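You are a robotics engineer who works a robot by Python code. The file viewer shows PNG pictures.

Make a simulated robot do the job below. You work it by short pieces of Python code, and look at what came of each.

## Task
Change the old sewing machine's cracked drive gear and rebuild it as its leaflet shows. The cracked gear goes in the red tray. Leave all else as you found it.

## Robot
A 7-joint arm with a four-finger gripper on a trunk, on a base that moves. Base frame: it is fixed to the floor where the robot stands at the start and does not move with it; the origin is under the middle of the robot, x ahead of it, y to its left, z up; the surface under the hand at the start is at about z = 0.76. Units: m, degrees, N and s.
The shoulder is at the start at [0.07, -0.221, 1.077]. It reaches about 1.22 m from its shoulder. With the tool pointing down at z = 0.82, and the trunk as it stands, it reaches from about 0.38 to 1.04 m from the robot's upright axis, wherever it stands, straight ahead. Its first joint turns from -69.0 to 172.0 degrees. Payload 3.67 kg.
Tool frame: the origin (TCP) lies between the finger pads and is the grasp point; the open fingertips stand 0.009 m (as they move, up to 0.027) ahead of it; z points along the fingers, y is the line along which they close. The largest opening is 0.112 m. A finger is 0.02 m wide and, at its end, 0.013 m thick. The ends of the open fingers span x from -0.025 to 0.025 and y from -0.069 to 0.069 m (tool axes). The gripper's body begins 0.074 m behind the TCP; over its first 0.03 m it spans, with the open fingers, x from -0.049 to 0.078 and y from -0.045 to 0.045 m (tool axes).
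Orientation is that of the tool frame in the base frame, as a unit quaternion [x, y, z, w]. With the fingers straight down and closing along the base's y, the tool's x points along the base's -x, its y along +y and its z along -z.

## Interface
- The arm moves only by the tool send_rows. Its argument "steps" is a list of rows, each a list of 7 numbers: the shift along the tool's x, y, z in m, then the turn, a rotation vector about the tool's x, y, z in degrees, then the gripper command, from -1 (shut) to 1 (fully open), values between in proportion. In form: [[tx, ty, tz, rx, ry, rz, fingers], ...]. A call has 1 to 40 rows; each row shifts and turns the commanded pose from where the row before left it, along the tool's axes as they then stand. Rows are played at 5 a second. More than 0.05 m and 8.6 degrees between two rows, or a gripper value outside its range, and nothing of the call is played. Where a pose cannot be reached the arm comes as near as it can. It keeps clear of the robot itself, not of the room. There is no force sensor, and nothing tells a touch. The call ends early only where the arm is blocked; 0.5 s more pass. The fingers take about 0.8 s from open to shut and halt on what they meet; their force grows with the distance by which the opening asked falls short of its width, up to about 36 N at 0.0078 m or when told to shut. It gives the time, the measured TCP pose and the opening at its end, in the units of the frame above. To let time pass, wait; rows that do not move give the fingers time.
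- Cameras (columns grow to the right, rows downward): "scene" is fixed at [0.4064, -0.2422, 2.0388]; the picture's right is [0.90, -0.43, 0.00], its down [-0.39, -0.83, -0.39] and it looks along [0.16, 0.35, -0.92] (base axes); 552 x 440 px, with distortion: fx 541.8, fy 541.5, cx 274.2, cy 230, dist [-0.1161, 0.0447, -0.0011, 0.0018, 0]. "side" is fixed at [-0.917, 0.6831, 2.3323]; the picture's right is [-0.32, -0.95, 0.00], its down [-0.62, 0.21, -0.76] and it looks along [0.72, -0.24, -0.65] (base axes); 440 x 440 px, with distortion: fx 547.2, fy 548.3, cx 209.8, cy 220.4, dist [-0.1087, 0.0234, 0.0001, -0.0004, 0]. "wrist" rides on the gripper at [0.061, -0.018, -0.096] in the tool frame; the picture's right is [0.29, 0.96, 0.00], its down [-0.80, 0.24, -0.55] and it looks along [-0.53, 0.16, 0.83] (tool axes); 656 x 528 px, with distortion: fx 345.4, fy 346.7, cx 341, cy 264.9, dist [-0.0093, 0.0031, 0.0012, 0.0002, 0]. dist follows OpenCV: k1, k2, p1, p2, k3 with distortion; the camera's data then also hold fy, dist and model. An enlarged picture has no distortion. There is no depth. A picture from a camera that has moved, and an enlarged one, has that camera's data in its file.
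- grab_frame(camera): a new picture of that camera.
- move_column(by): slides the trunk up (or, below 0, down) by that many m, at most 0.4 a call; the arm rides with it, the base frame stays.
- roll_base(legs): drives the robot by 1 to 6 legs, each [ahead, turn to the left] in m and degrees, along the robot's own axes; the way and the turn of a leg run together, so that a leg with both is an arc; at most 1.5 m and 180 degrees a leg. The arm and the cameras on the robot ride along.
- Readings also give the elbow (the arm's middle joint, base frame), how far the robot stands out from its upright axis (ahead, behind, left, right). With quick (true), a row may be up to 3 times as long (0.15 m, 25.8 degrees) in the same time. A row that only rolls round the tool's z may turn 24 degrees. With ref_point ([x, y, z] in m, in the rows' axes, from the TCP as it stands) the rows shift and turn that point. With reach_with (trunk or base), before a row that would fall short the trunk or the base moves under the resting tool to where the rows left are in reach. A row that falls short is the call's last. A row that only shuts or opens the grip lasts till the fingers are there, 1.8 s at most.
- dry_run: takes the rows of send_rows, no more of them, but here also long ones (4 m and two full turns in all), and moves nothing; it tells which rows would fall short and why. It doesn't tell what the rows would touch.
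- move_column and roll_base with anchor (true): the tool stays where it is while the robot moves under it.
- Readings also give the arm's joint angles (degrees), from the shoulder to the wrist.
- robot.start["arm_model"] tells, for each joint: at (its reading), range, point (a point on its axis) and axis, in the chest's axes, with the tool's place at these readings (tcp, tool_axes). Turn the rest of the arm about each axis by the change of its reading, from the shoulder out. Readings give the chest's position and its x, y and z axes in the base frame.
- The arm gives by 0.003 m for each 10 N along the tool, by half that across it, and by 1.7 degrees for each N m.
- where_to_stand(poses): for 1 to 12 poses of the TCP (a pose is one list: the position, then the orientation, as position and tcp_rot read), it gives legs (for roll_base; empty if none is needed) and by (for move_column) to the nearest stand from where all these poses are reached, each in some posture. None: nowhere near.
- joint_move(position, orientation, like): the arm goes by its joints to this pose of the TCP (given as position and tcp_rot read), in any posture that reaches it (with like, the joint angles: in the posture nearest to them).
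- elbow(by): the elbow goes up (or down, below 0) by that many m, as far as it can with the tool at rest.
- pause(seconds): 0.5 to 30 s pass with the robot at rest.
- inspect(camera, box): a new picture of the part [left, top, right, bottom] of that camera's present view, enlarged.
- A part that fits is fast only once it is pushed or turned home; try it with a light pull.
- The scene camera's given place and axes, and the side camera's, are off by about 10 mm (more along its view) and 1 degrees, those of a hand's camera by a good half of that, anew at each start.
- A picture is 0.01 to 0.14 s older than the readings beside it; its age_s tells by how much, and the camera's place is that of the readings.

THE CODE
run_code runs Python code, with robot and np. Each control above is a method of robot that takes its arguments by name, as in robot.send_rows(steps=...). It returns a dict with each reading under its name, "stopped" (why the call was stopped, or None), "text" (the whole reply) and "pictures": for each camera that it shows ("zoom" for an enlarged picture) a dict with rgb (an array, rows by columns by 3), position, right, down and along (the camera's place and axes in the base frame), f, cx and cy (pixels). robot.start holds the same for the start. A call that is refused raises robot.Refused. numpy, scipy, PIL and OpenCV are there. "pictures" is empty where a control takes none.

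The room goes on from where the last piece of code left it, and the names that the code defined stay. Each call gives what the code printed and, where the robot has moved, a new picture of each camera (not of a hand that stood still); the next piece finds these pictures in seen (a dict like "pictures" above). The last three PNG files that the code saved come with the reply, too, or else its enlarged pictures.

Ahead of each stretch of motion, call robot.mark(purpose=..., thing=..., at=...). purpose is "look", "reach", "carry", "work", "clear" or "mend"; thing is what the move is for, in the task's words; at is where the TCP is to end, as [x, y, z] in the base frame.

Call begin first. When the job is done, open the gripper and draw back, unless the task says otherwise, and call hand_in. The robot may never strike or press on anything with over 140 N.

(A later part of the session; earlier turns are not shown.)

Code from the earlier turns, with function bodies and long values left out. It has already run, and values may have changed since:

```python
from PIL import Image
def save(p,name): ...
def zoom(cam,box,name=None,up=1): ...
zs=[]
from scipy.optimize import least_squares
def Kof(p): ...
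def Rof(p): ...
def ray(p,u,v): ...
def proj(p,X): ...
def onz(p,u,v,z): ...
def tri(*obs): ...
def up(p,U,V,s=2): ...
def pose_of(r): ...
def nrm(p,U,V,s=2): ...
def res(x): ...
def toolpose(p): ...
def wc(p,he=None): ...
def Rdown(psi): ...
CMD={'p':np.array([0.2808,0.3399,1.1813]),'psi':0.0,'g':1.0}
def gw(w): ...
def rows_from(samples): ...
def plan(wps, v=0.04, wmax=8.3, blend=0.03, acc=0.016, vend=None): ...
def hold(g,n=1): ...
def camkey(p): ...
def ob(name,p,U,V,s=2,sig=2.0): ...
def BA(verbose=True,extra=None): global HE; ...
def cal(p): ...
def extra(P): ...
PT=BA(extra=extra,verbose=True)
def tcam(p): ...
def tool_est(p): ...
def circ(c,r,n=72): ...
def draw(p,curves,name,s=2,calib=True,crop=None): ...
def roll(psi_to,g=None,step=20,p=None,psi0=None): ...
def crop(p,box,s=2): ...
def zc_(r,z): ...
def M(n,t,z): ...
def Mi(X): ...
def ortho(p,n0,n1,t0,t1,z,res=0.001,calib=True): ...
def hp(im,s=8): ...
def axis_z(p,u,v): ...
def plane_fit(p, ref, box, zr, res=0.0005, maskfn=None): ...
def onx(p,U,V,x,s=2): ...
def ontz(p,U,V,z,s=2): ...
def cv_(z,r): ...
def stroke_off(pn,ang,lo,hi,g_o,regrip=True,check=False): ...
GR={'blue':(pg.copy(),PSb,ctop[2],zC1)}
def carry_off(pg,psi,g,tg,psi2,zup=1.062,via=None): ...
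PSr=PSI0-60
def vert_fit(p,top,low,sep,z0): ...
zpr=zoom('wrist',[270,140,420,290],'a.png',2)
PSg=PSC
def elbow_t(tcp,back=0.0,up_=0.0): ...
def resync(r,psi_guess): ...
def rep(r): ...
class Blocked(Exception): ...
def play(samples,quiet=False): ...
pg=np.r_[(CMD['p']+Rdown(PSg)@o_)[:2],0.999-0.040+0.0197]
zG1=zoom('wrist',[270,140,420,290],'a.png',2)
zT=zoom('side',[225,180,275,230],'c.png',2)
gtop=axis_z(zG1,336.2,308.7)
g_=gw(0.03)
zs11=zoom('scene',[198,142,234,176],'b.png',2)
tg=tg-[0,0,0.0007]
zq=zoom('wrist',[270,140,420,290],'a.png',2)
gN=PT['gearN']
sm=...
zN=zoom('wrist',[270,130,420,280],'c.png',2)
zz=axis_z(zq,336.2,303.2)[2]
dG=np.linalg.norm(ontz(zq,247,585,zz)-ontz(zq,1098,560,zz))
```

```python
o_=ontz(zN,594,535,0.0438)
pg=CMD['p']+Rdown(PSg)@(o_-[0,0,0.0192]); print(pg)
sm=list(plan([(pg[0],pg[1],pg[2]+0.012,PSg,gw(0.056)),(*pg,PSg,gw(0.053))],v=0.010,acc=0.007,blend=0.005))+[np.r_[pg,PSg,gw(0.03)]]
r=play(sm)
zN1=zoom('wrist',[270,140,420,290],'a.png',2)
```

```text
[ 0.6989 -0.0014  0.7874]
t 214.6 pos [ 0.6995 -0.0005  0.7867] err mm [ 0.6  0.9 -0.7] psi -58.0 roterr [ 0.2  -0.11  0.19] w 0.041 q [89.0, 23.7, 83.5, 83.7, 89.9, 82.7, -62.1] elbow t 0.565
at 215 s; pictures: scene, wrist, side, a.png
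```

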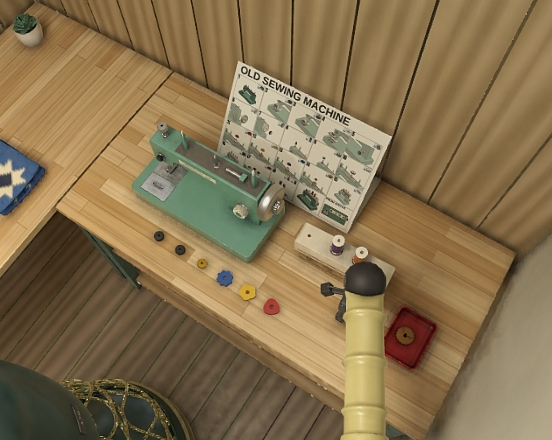

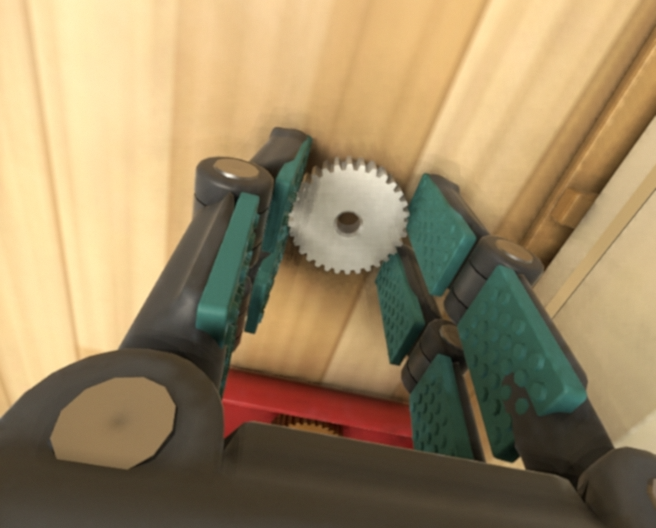

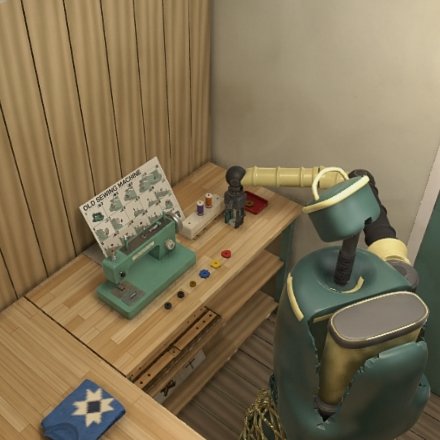

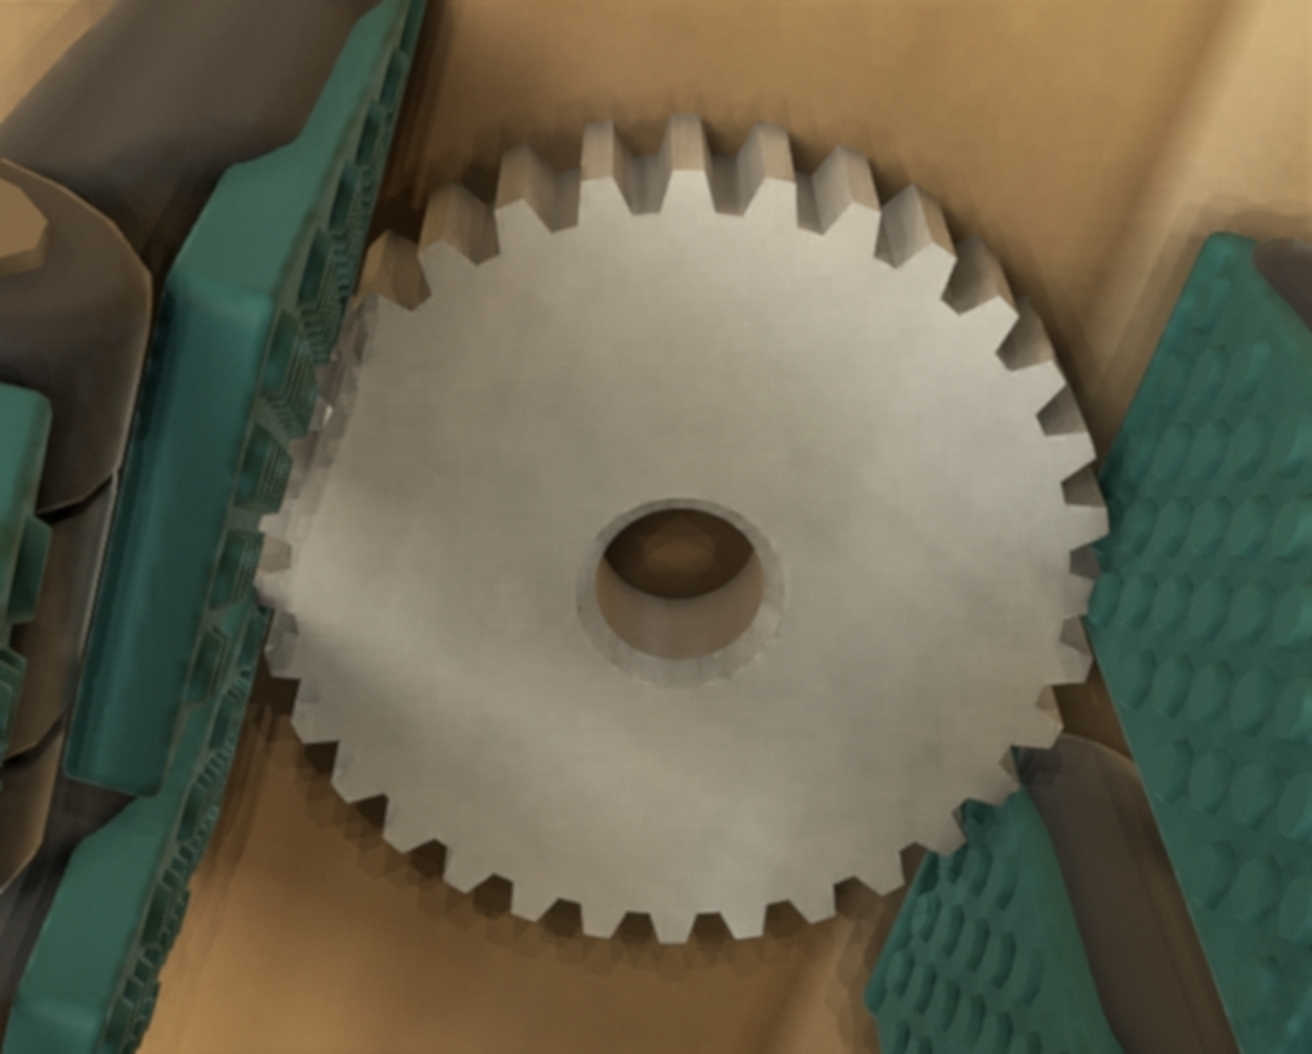

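```python
for z_ in (0.017,0.019,0.021): print(z_,ontz(zN1,680,592,z_),np.linalg.norm(ontz(zN1,685,170,z_)-ontz(zN1,672,943,z_)))
o_=ontz(zN1,680,592,0.019)
ph=np.r_[GR['gear'][0][:2]-(Rdown(PSg)@o_)[:2],1.030]; print(ph)
robot.mark(purpose='carry',thing='new gear',at=[float(ph[0]),float(ph[1]),0.979])
sm=plan([(pg[0],pg[1],0.87,PSg,g_),(*M(0.60,0.17,1.06),PSg,g_),(*M(0.655,-0.03,1.075),PSg,g_),(ph[0],ph[1],1.068,PSg,g_),(*ph,PSg,g_)],blend=[0.04,0.08,0.04,0.02],acc=0.012,vend=0.006)
for q in sm: print(Mi(q[:3]))
r=play(sm)
zH=zoom('wrist',[270,140,420,290],'a.png',2); print(toolpose(zH)[0])
zH2=zoom('side',[125,200,165,240],'b.png',2)
```

```text
0.017 [ 0.0024 -0.0005  0.017 ] 0.04283229854789121
0.019 [ 0.0014 -0.0002  0.019 ] 0.04361958258791006
0.021 [0.0004 0.0002 0.021 ] 0.04440686662792891
[0.546  0.4183 1.03  ]
[0.5919 0.3717 0.7955]
[0.5919 0.3717 0.8152]
[0.5919 0.3704 0.8465]
[0.5925 0.3559 0.882 ]
[0.5936 0.3293 0.9099]
[0.5947 0.3012 0.9364]
[0.5959 0.2731 0.9629]
[0.597  0.2449 0.9894]
[0.5983 0.2164 1.0155]
[0.6016 0.185  1.0376]
[0.6075 0.1503 1.0537]
[0.6157 0.1138 1.0632]
[0.6257 0.0767 1.067 ]
[0.6359 0.0395 1.0698]
[0.6461 0.0023 1.0726]
[ 0.6571 -0.0287  1.0737]
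[ 0.6726 -0.0509  1.0709]
[ 0.6836 -0.0638  1.0593]
[ 0.6848 -0.0652  1.0439]
[ 0.6848 -0.0652  1.0341]
[ 0.6848 -0.0652  1.03  ]
t 219.1 pos [0.5458 0.4172 1.0302] err mm [-0.2 -1.1  0.2] psi -58.0 roterr [ 0.15 -0.21  0.19] w 0.041 q [104.7, -15.7, 91.7, 61.8, 103.5, 94.3, -43.8] elbow t 0.257
[0.5458 0.4175 1.0301]
at 219 s; pictures: scene, wrist, side, a.png, b.png
```

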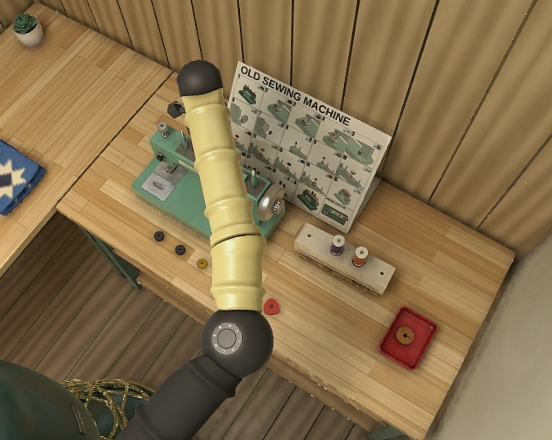

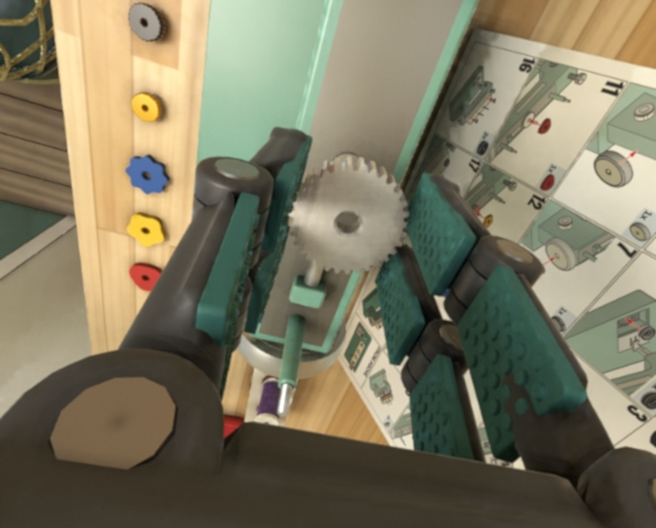

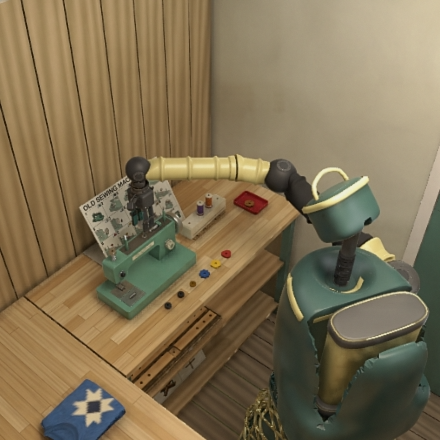

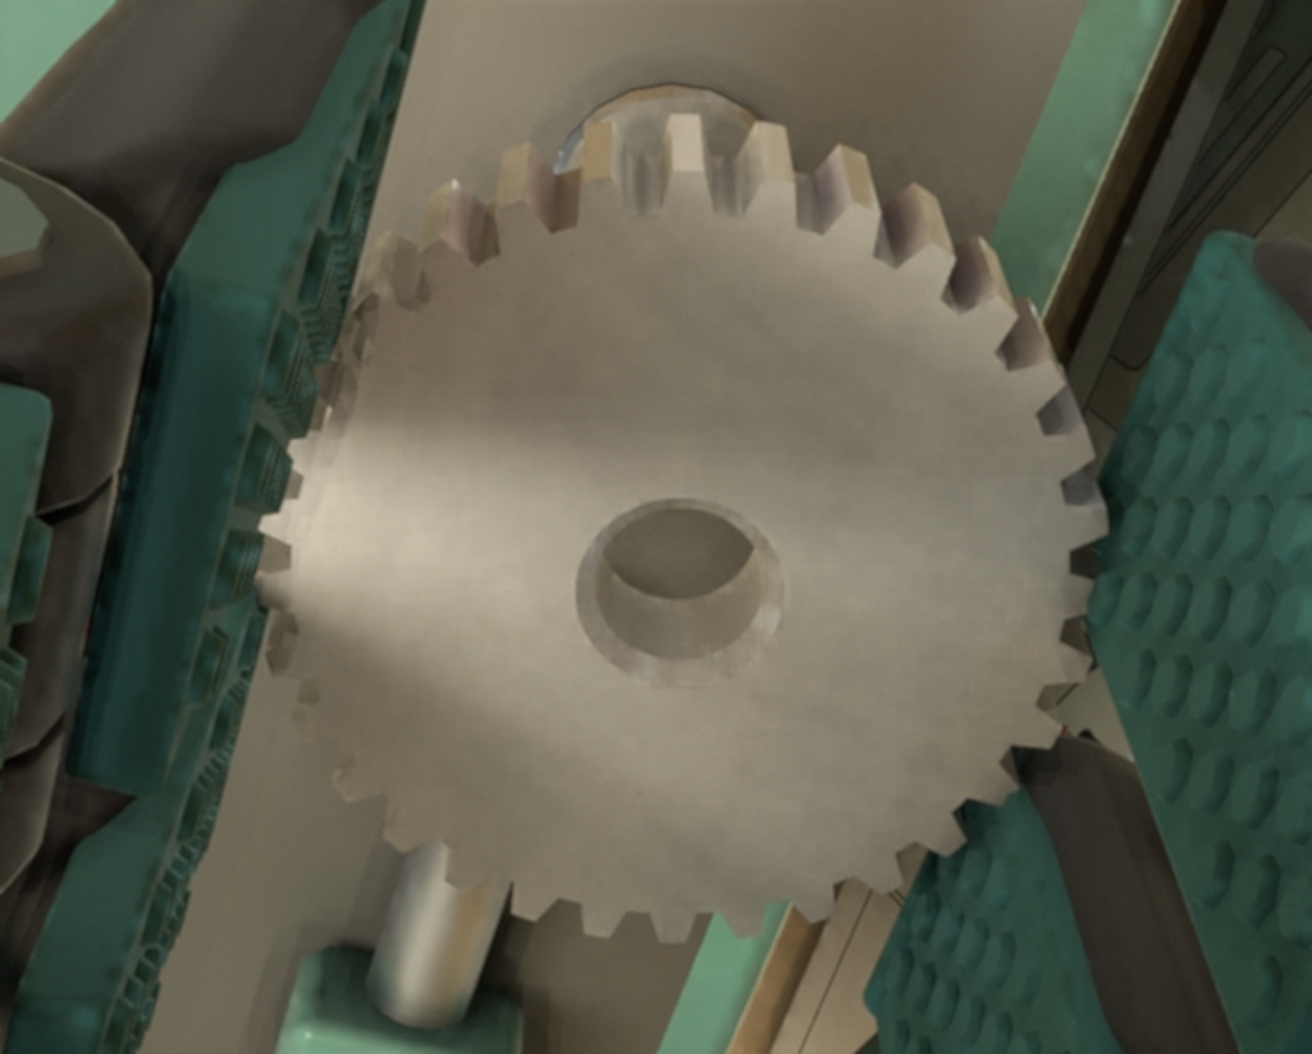

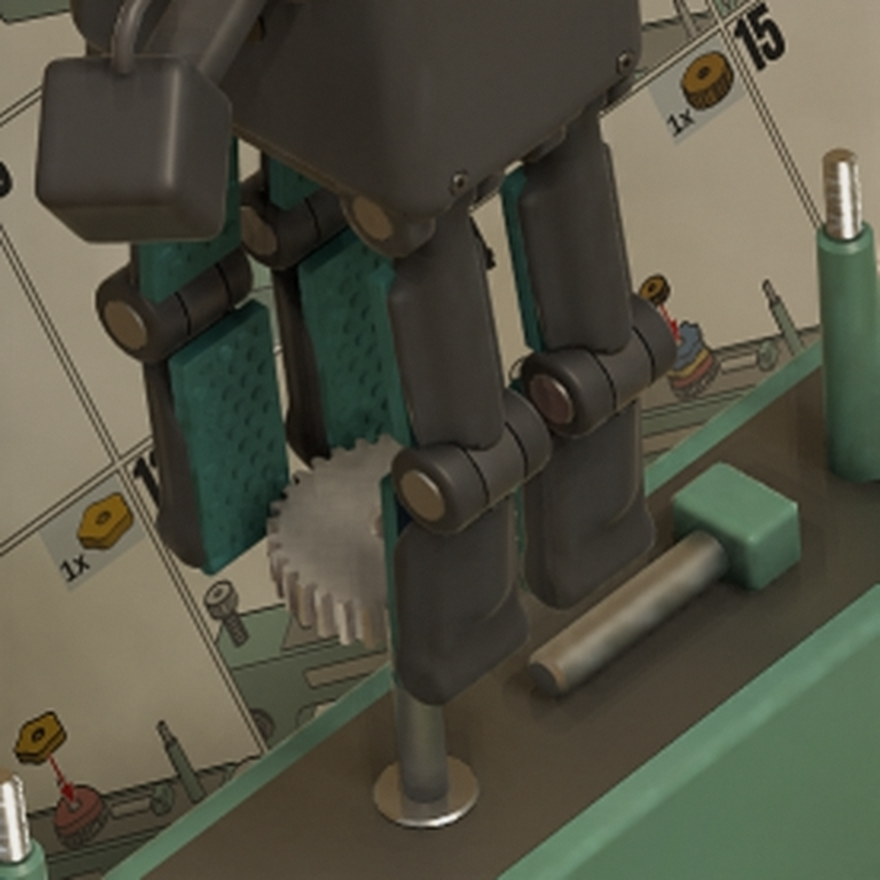

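```python
rw=np.linalg.norm(onz(*up(cal(zs11),477,597),0.953)-onz(*up(cal(zs11),670,582),0.953))/2; print(rw)
def fitc(p,pts,z,rad=None):
    P=np.array([ontz(p,*a,z)[:2] for a in pts])
    f=lambda x:(np.linalg.norm(P-x[:2],axis=1)-(rad if rad else x[2]))*1000
    s_=least_squares(f,np.r_[0,0] if rad else np.r_[P.mean(0),0.01],x_scale=0.001); return s_.x,np.round(s_.fun,2)
print(fitc(zH,[(552,172),(580,125),(615,97),(665,83),(715,91),(760,118)],0.078,rw), 'hole',o_)
```

```text
0.008802753045651167
(array([ 0.0014, -0.    ]), array([ 0.05, -0.05,  0.01,  0.03, -0.04,  0.03])) hole [ 0.0014 -0.0002  0.019 ]
at 219 s; pictures: none, as the robot has not moved
```

```python
r=play(plan([(ph[0],ph[1],1.010,PSg,g_)],v=0.006,acc=0.004))
zI=zoom('wrist',[270,140,420,290],'a.png',2)
if abs(r['position'][2]-1.010)<0.003:
    r=play(plan([(ph[0],ph[1],0.9775,PSg,g_)],v=0.009,acc=0.004))
    zI2=zoom('wrist',[270,140,420,290],'b.png',2); print(toolpose(zI2)[0])
    zI3=zoom('side',[130,215,170,255],'c.png',2)
```

```text
t 220.3 pos [0.5463 0.4188 1.0109] err mm [0.3 0.5 0.9] psi -58.0 roterr [ 0.2  -0.11  0.19] w 0.041 q [103.5, -15.6, 90.8, 62.5, 102.8, 93.2, -43.5] elbow t 0.26
t 221.9 pos [0.5456 0.4176 0.9811] err mm [-0.4 -0.7  3.6] psi -58.0 roterr [ 0.2  -0.11  0.19] w 0.041 q [101.8, -15.3, 89.4, 63.8, 101.8, 91.4, -42.8] elbow t 0.265
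[0.5464 0.4168 0.9791]
at 222 s; pictures: scene, wrist, side, a.png, b.png, c.png
```

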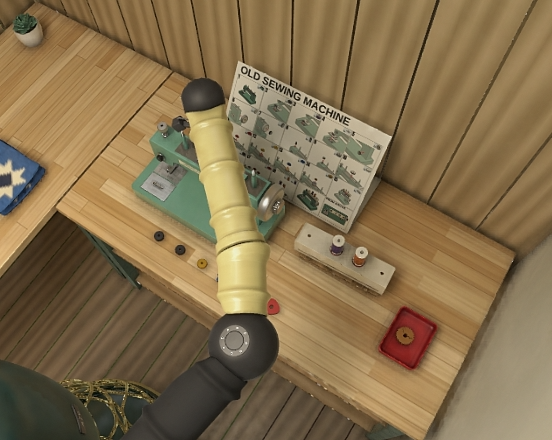

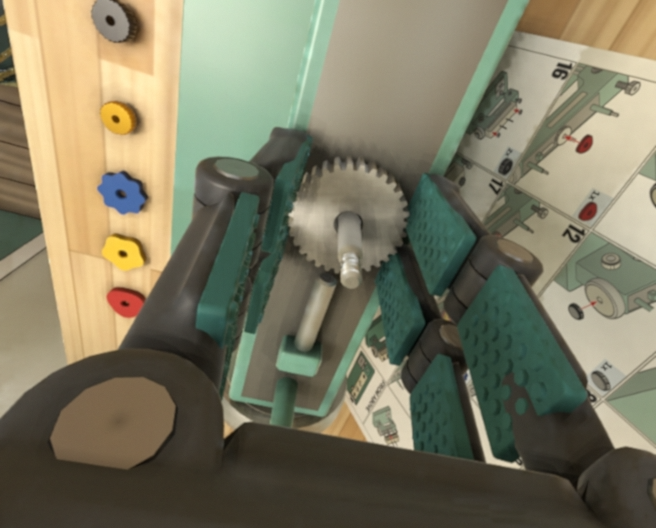

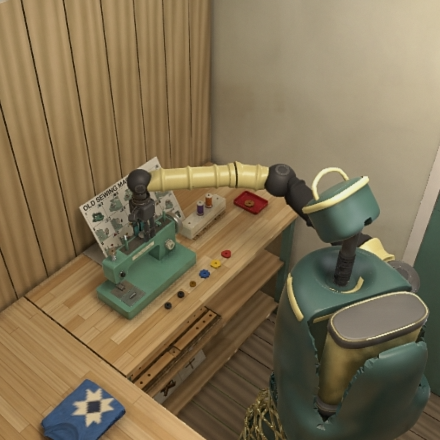

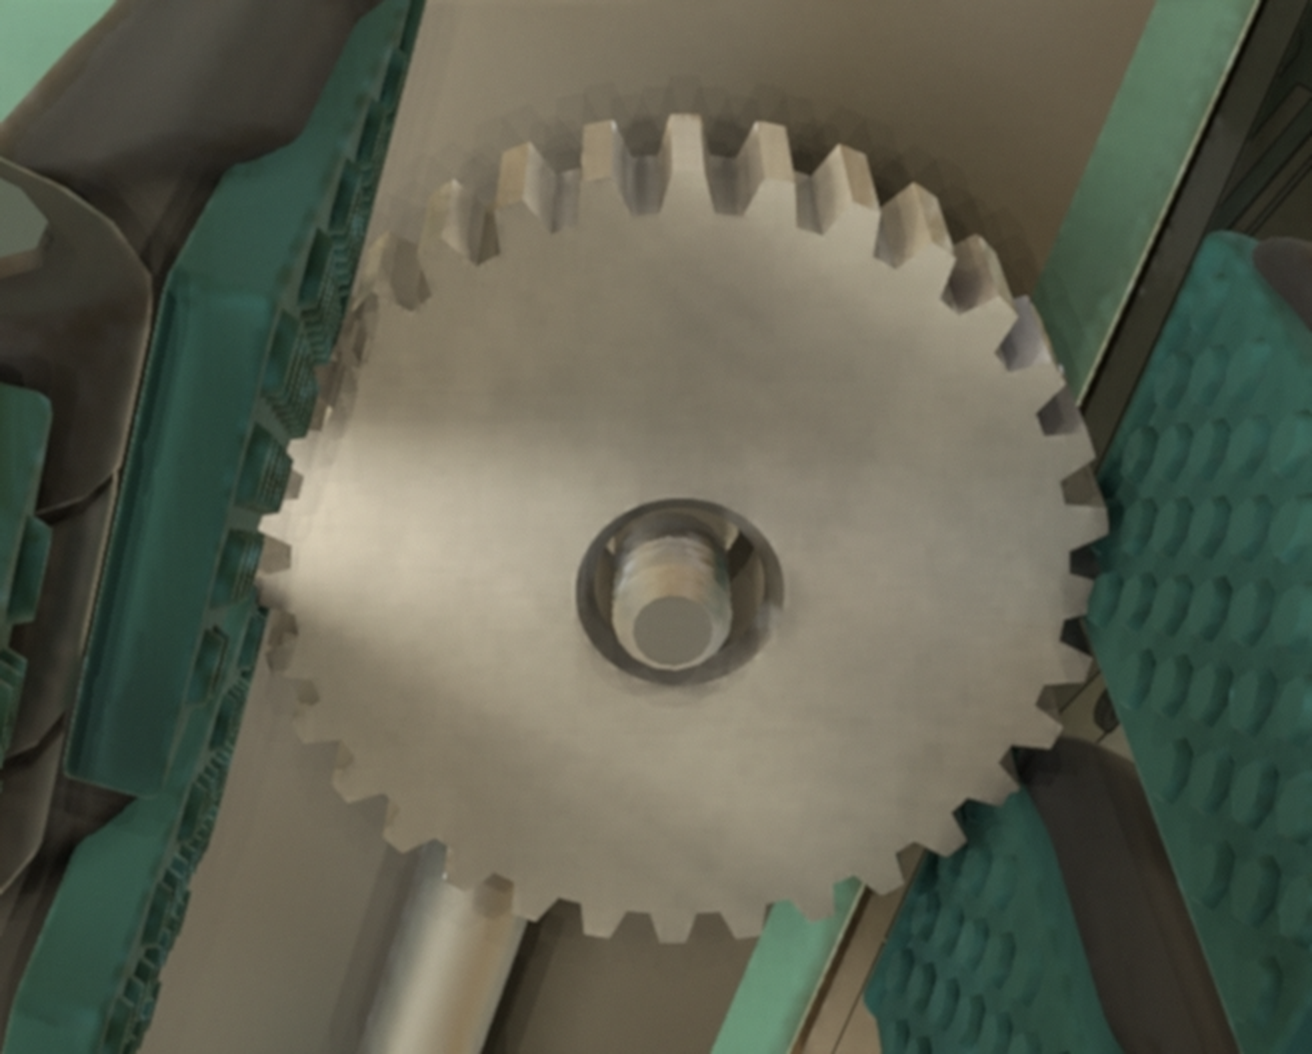

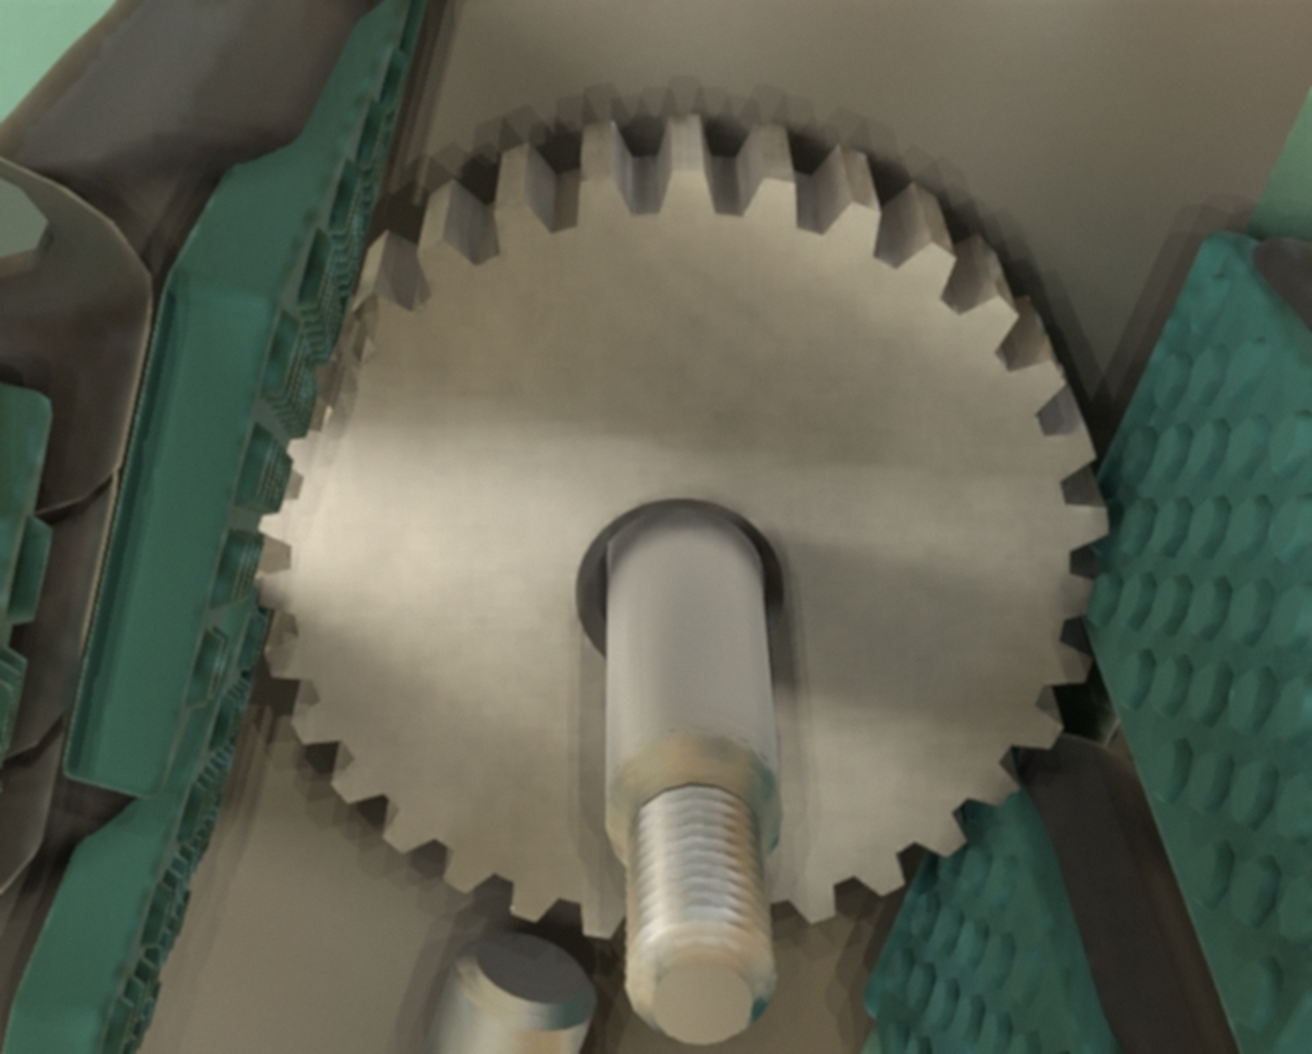

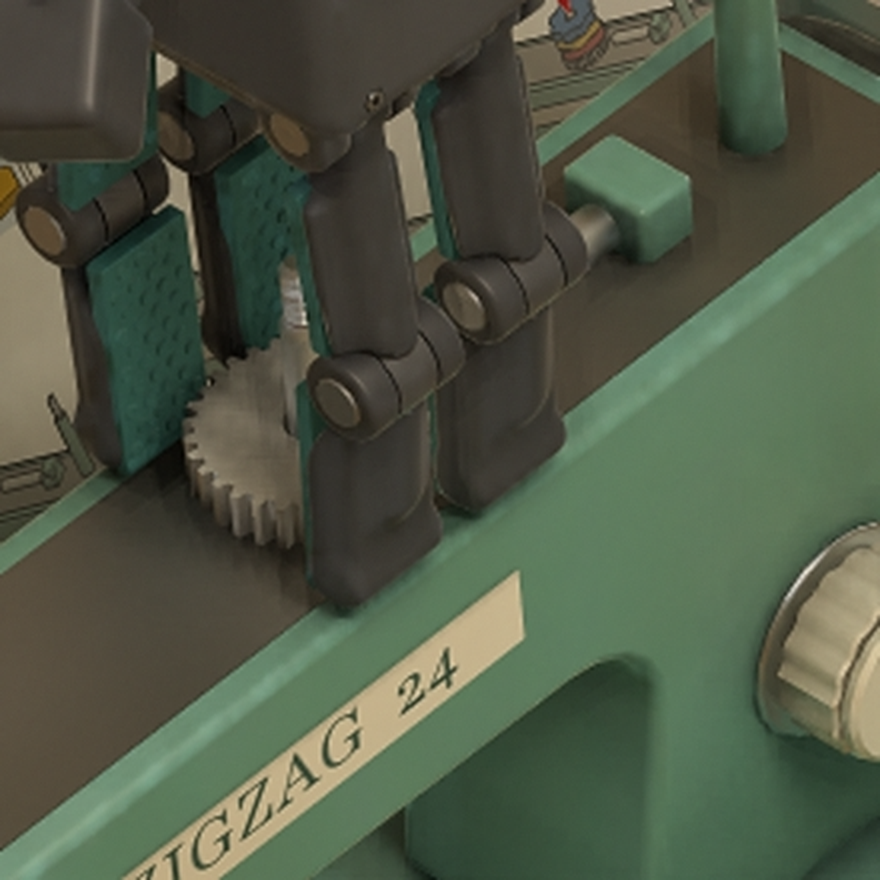

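```python
pp=np.r_[ph[:2],0.9787]
robot.mark(purpose='clear',thing='new gear',at=[float(pp[0]),float(pp[1]),1.06])
r=play([np.r_[pp,PSg,g_],np.r_[pp,PSg,gw(0.056)]],quiet=True)
zI4=zoom('wrist',[270,150,420,300],'a.png',2)
def fetch(p_from,xy,psi,z_h,w,zup=1.06,name=''):
    n,t,_=Mi(np.r_[xy,0]); t0=Mi(p_from)[1]; g=gw(w)
    return plan([(p_from[0],p_from[1],zup,CMD['psi'],max(g,CMD['g'])),(*M(0.55,t0+(t-t0)*0.55,zup-0.015),(CMD['psi']+psi)/2,g),(xy[0],xy[1],0.87,psi,g),(xy[0],xy[1],z_h,psi,g)],blend=[0.015,0.07,0.04],acc=0.012,vend=0.01)
xy=np.array([0.5318,0.0982])
robot.mark(purpose='reach',thing='red cam',at=[0.5318,0.0982,0.789])
r=play(fetch(pp,xy,PSr,0.808,0.054))
zP=zoom('wrist',[270,130,420,280],'c.png',2); print(toolpose(zP)[0])
zs13=zoom('scene',[198,142,234,176]); zs14=zoom('side',[130,218,162,250])
Image.fromarray(np.hstack([crop(zs13,[0,0,552,440],1),crop(zs14,[0,0,440,440],1)])).resize((1984,880),Image.LANCZOS).save('b.png')
```

```text
t 226.5 pos [0.5317 0.0995 0.8092] err mm [-0.1  1.3  1.2] psi -28.0 roterr [ 0.06 -0.25 -0.25] w 0.0544 q [91.2, 20.8, 84.0, 104.1, 89.4, 84.2, -68.5] elbow t 0.55
[0.5327 0.0976 0.8091]
at 226 s; pictures: scene, wrist, side, a.png, c.png, b.png
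```

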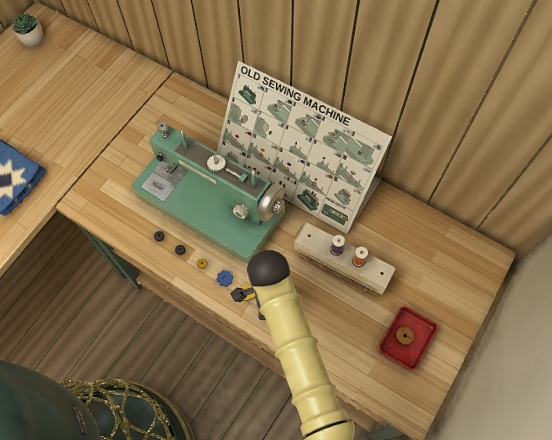

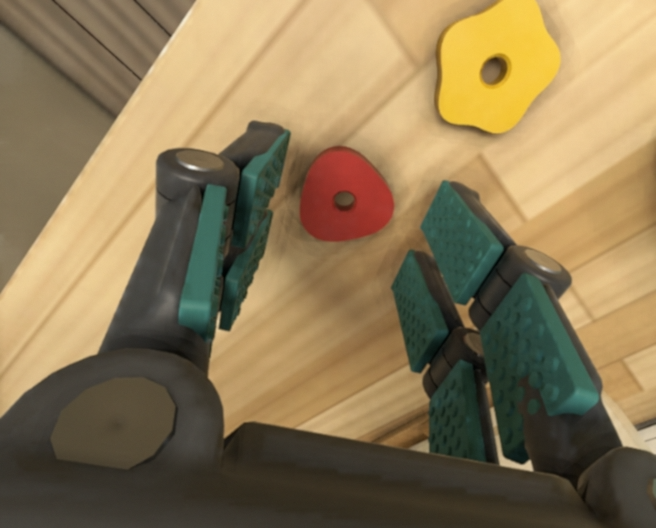

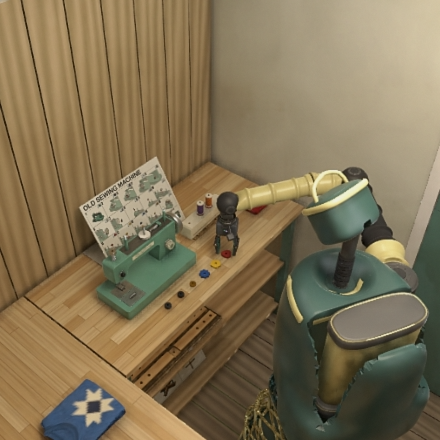

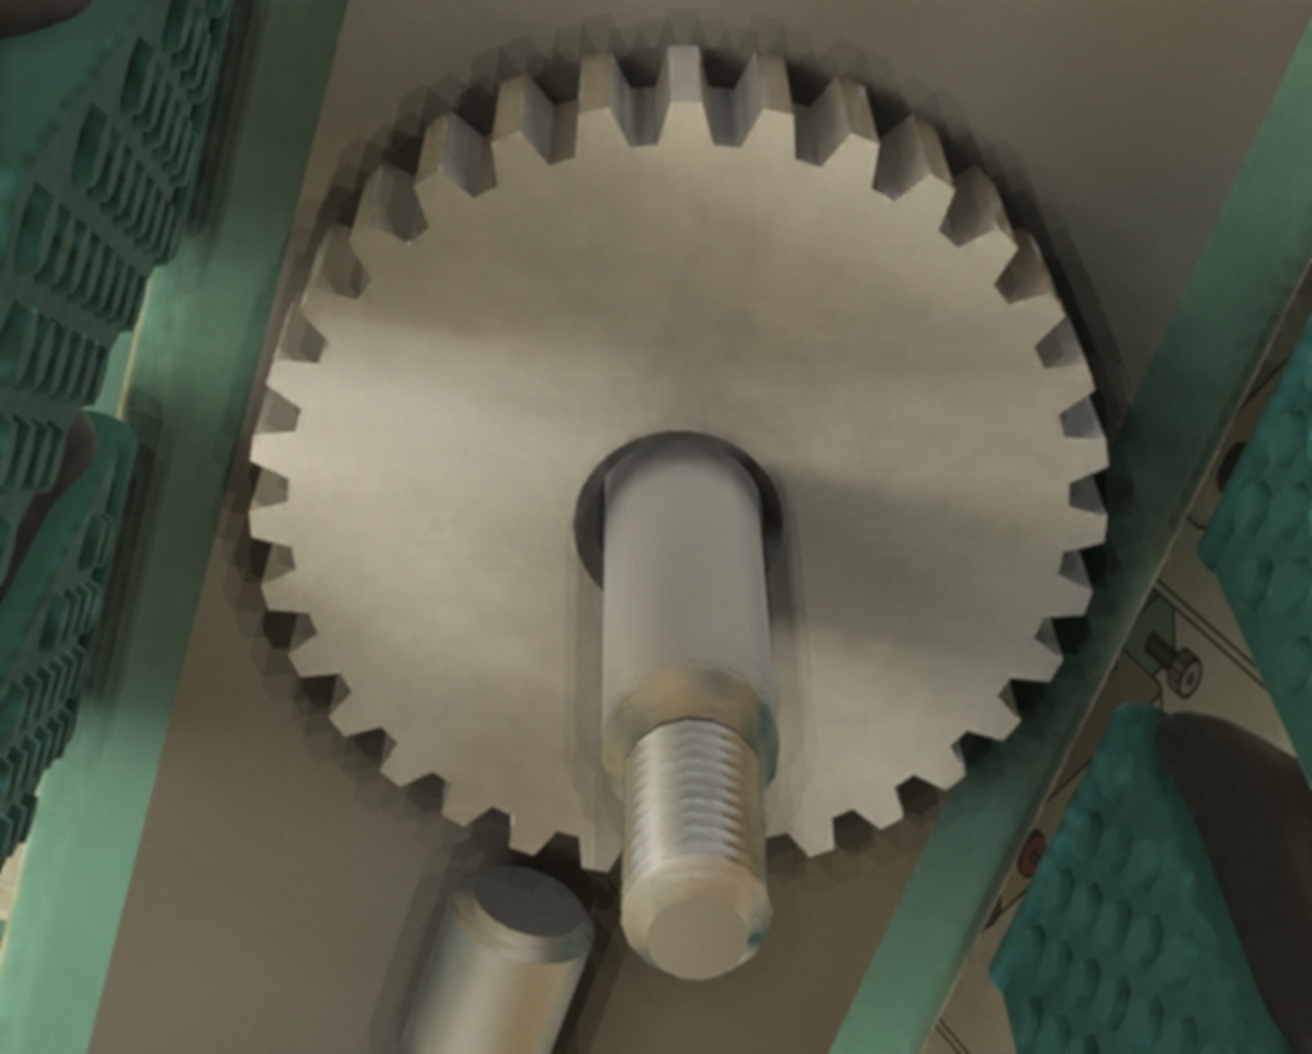

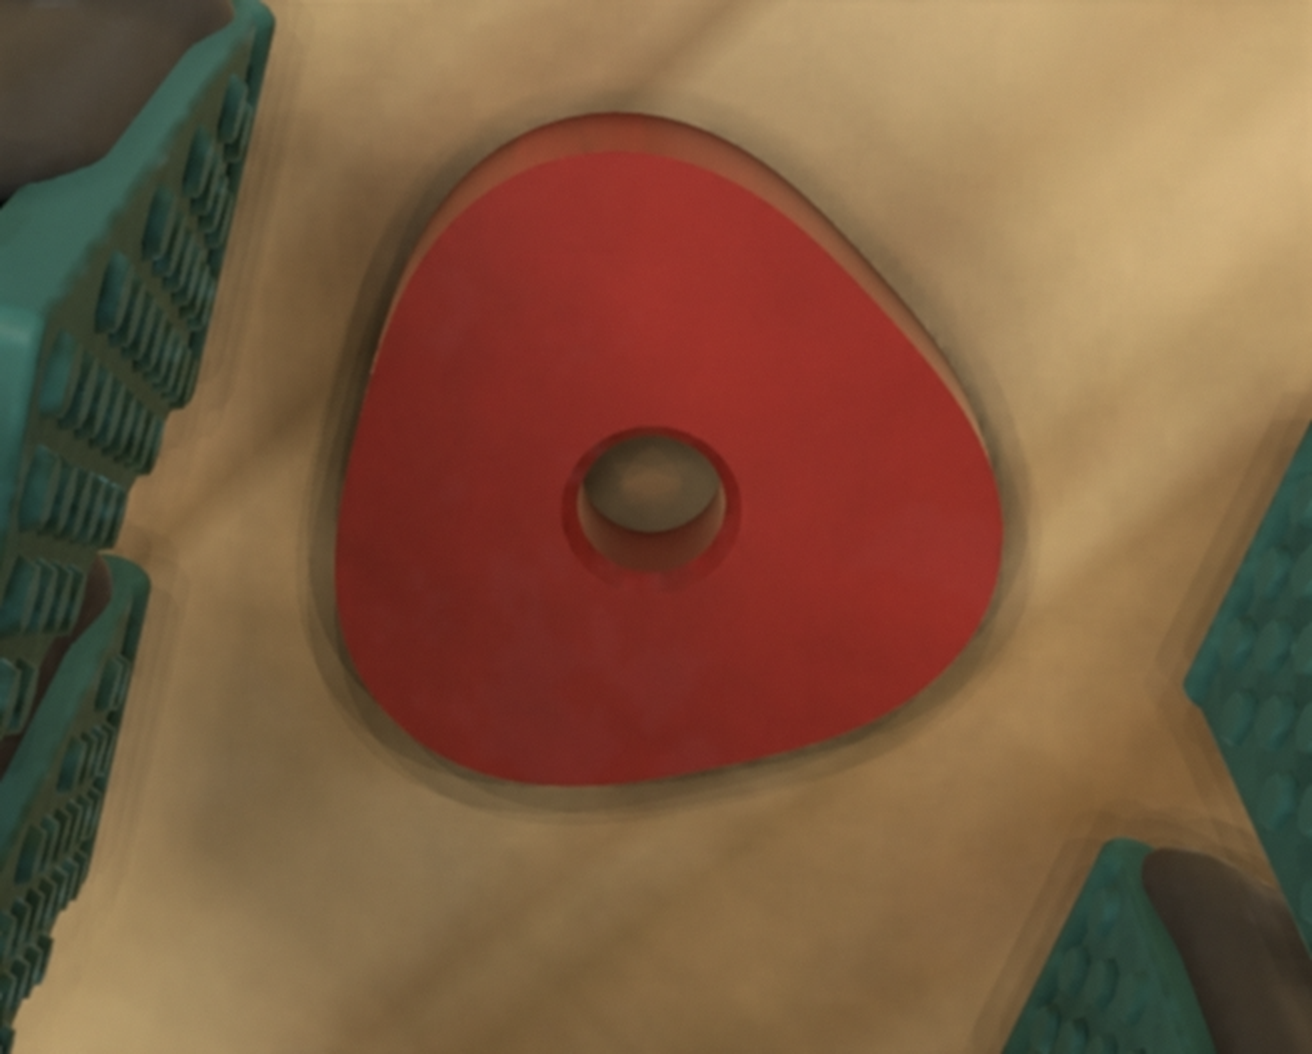

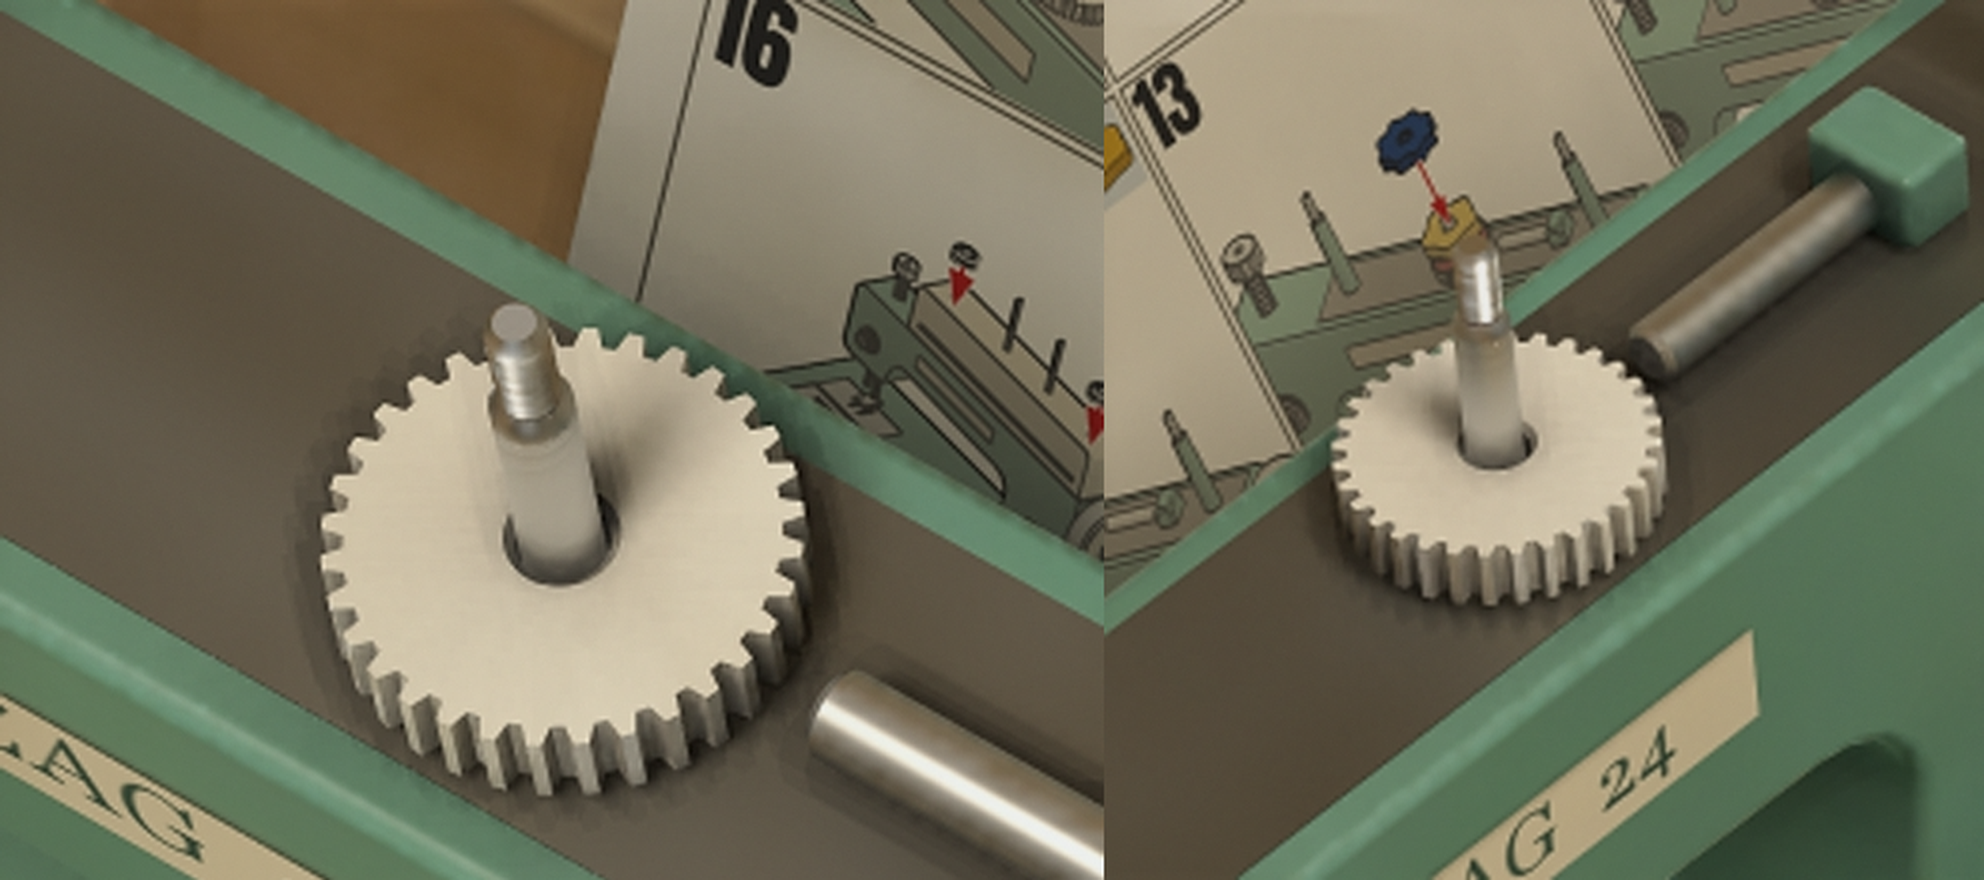

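```python
def size(p,a,b,z): return np.linalg.norm(ontz(p,*a,z)-ontz(p,*b,z))
def depth(p,a,b,D):
    s0,s1=size(p,a,b,0.02),size(p,a,b,0.04); return 0.02+0.02*(D-s0)/(s1-s0)
Dred=size(zpr,(315,650),(1068,610),0.0213); zz=depth(zP,(335,570),(1002,535),Dred); o_=ontz(zP,651,509,zz); print(Dred,o_)
def grip_from(o_,ztop,psi,w0,wg):
    pg=CMD['p']+Rdown(psi)@(o_-[0,0,ztop]); print('grip at',pg)
    sm=list(plan([(pg[0],pg[1],pg[2]+0.010,psi,gw(w0)),(*pg,psi,gw(w0-0.003))],v=0.010,acc=0.007,blend=0.005))+[np.r_[pg,psi,gw(wg) if wg else -1]]
    return pg,play(sm)
pg,r=grip_from(o_,0.021,PSr,0.053,0.028)
zP1=zoom('wrist',[270,140,420,290],'a.png',2)
```

```text
0.03955564965414836 [-0.0001 -0.0012  0.0406]
grip at [0.5313 0.0971 0.7884]
t 227.9 pos [0.5316 0.0965 0.7893] err mm [ 0.3 -0.6  0.9] psi -28.0 roterr [ 0.06 -0.25 -0.25] w 0.039 q [90.3, 20.9, 82.9, 104.0, 88.3, 83.0, -68.5] elbow t 0.547
at 228 s; pictures: scene, wrist, side, a.png
```

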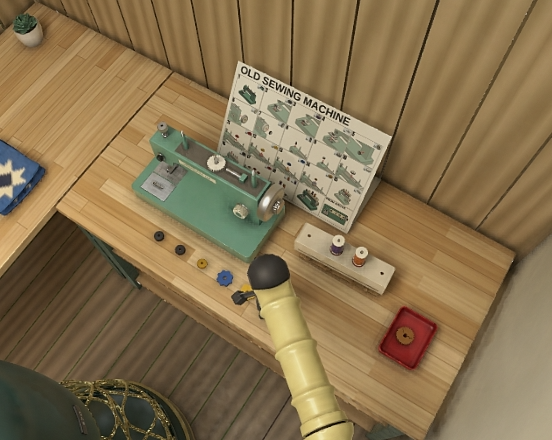

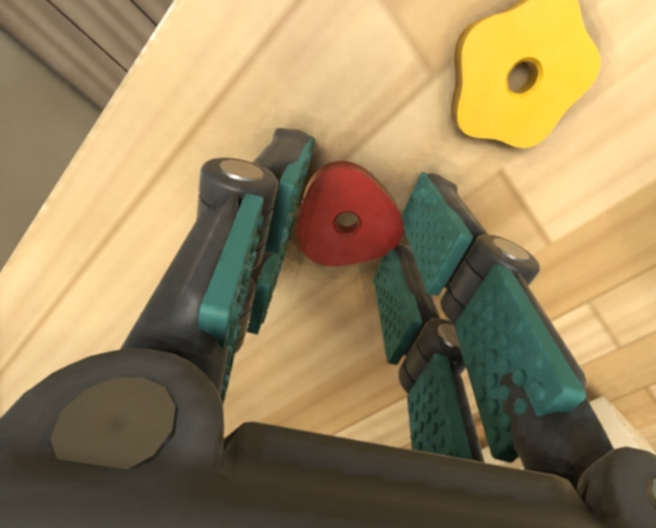

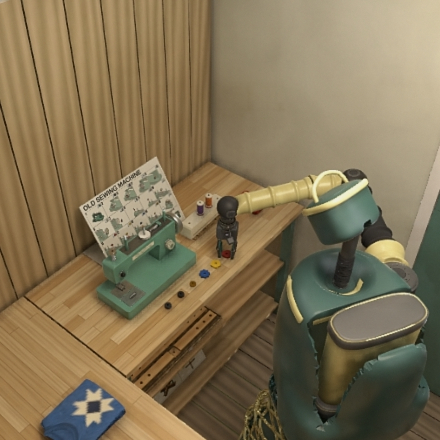

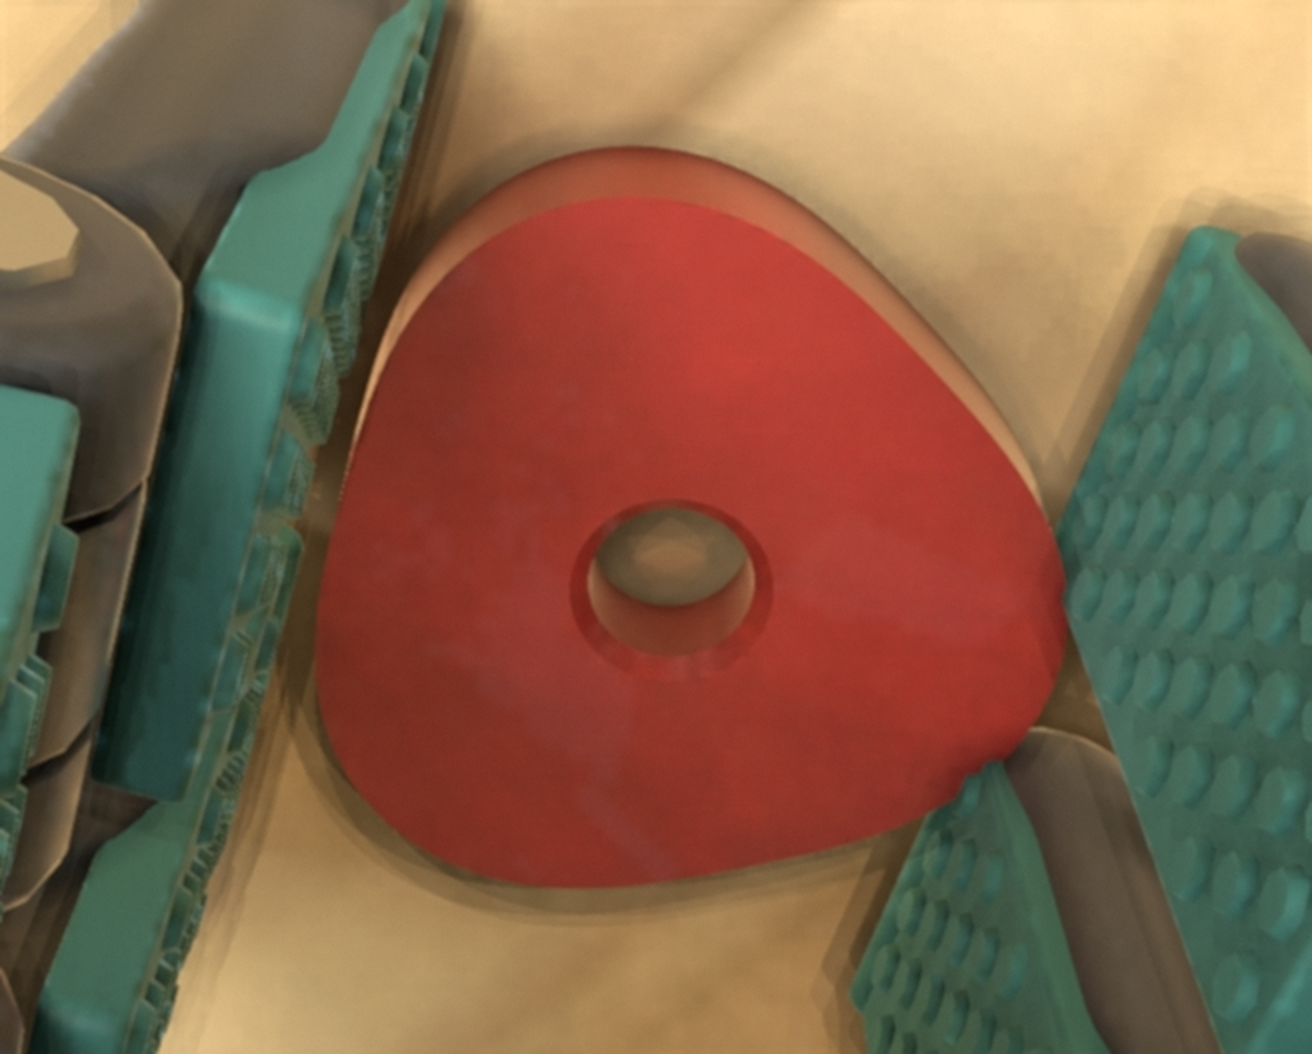

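```python
def bring(pg,psi,g,ph,psi2=None,zup=1.068):
    psi2=psi if psi2 is None else psi2
    t0=Mi(pg)[1]; t1=Mi(ph)[1]
    return plan([(pg[0],pg[1],0.86,psi,g),(*M(0.555,t0+(t1-t0)*0.65,zup),psi+(psi2-psi)*0.7,g),(ph[0],ph[1],zup,psi2,g),(*ph,psi2,g)],blend=[0.04,0.07,0.025],acc=0.012,vend=0.006)
g_=gw(0.028)
ph=np.array([0.5451,0.4194,1.030])
robot.mark(purpose='carry',thing='red cam',at=[0.5451,0.4194,0.990])
r=play(bring(pg,PSr,g_,ph))
zH=zoom('wrist',[270,110,420,260],'a.png',2); print(toolpose(zH)[0])
```

```text
t 231.8 pos [0.5434 0.4197 1.0314] err mm [-1.7  0.3  1.4] psi -28.0 roterr [ 0.06 -0.25 -0.25] w 0.039 q [104.8, -16.1, 92.5, 61.2, 103.0, 95.2, -73.5] elbow t 0.254
[0.5464 0.4196 1.0321]
at 232 s; pictures: scene, wrist, side, a.png
```

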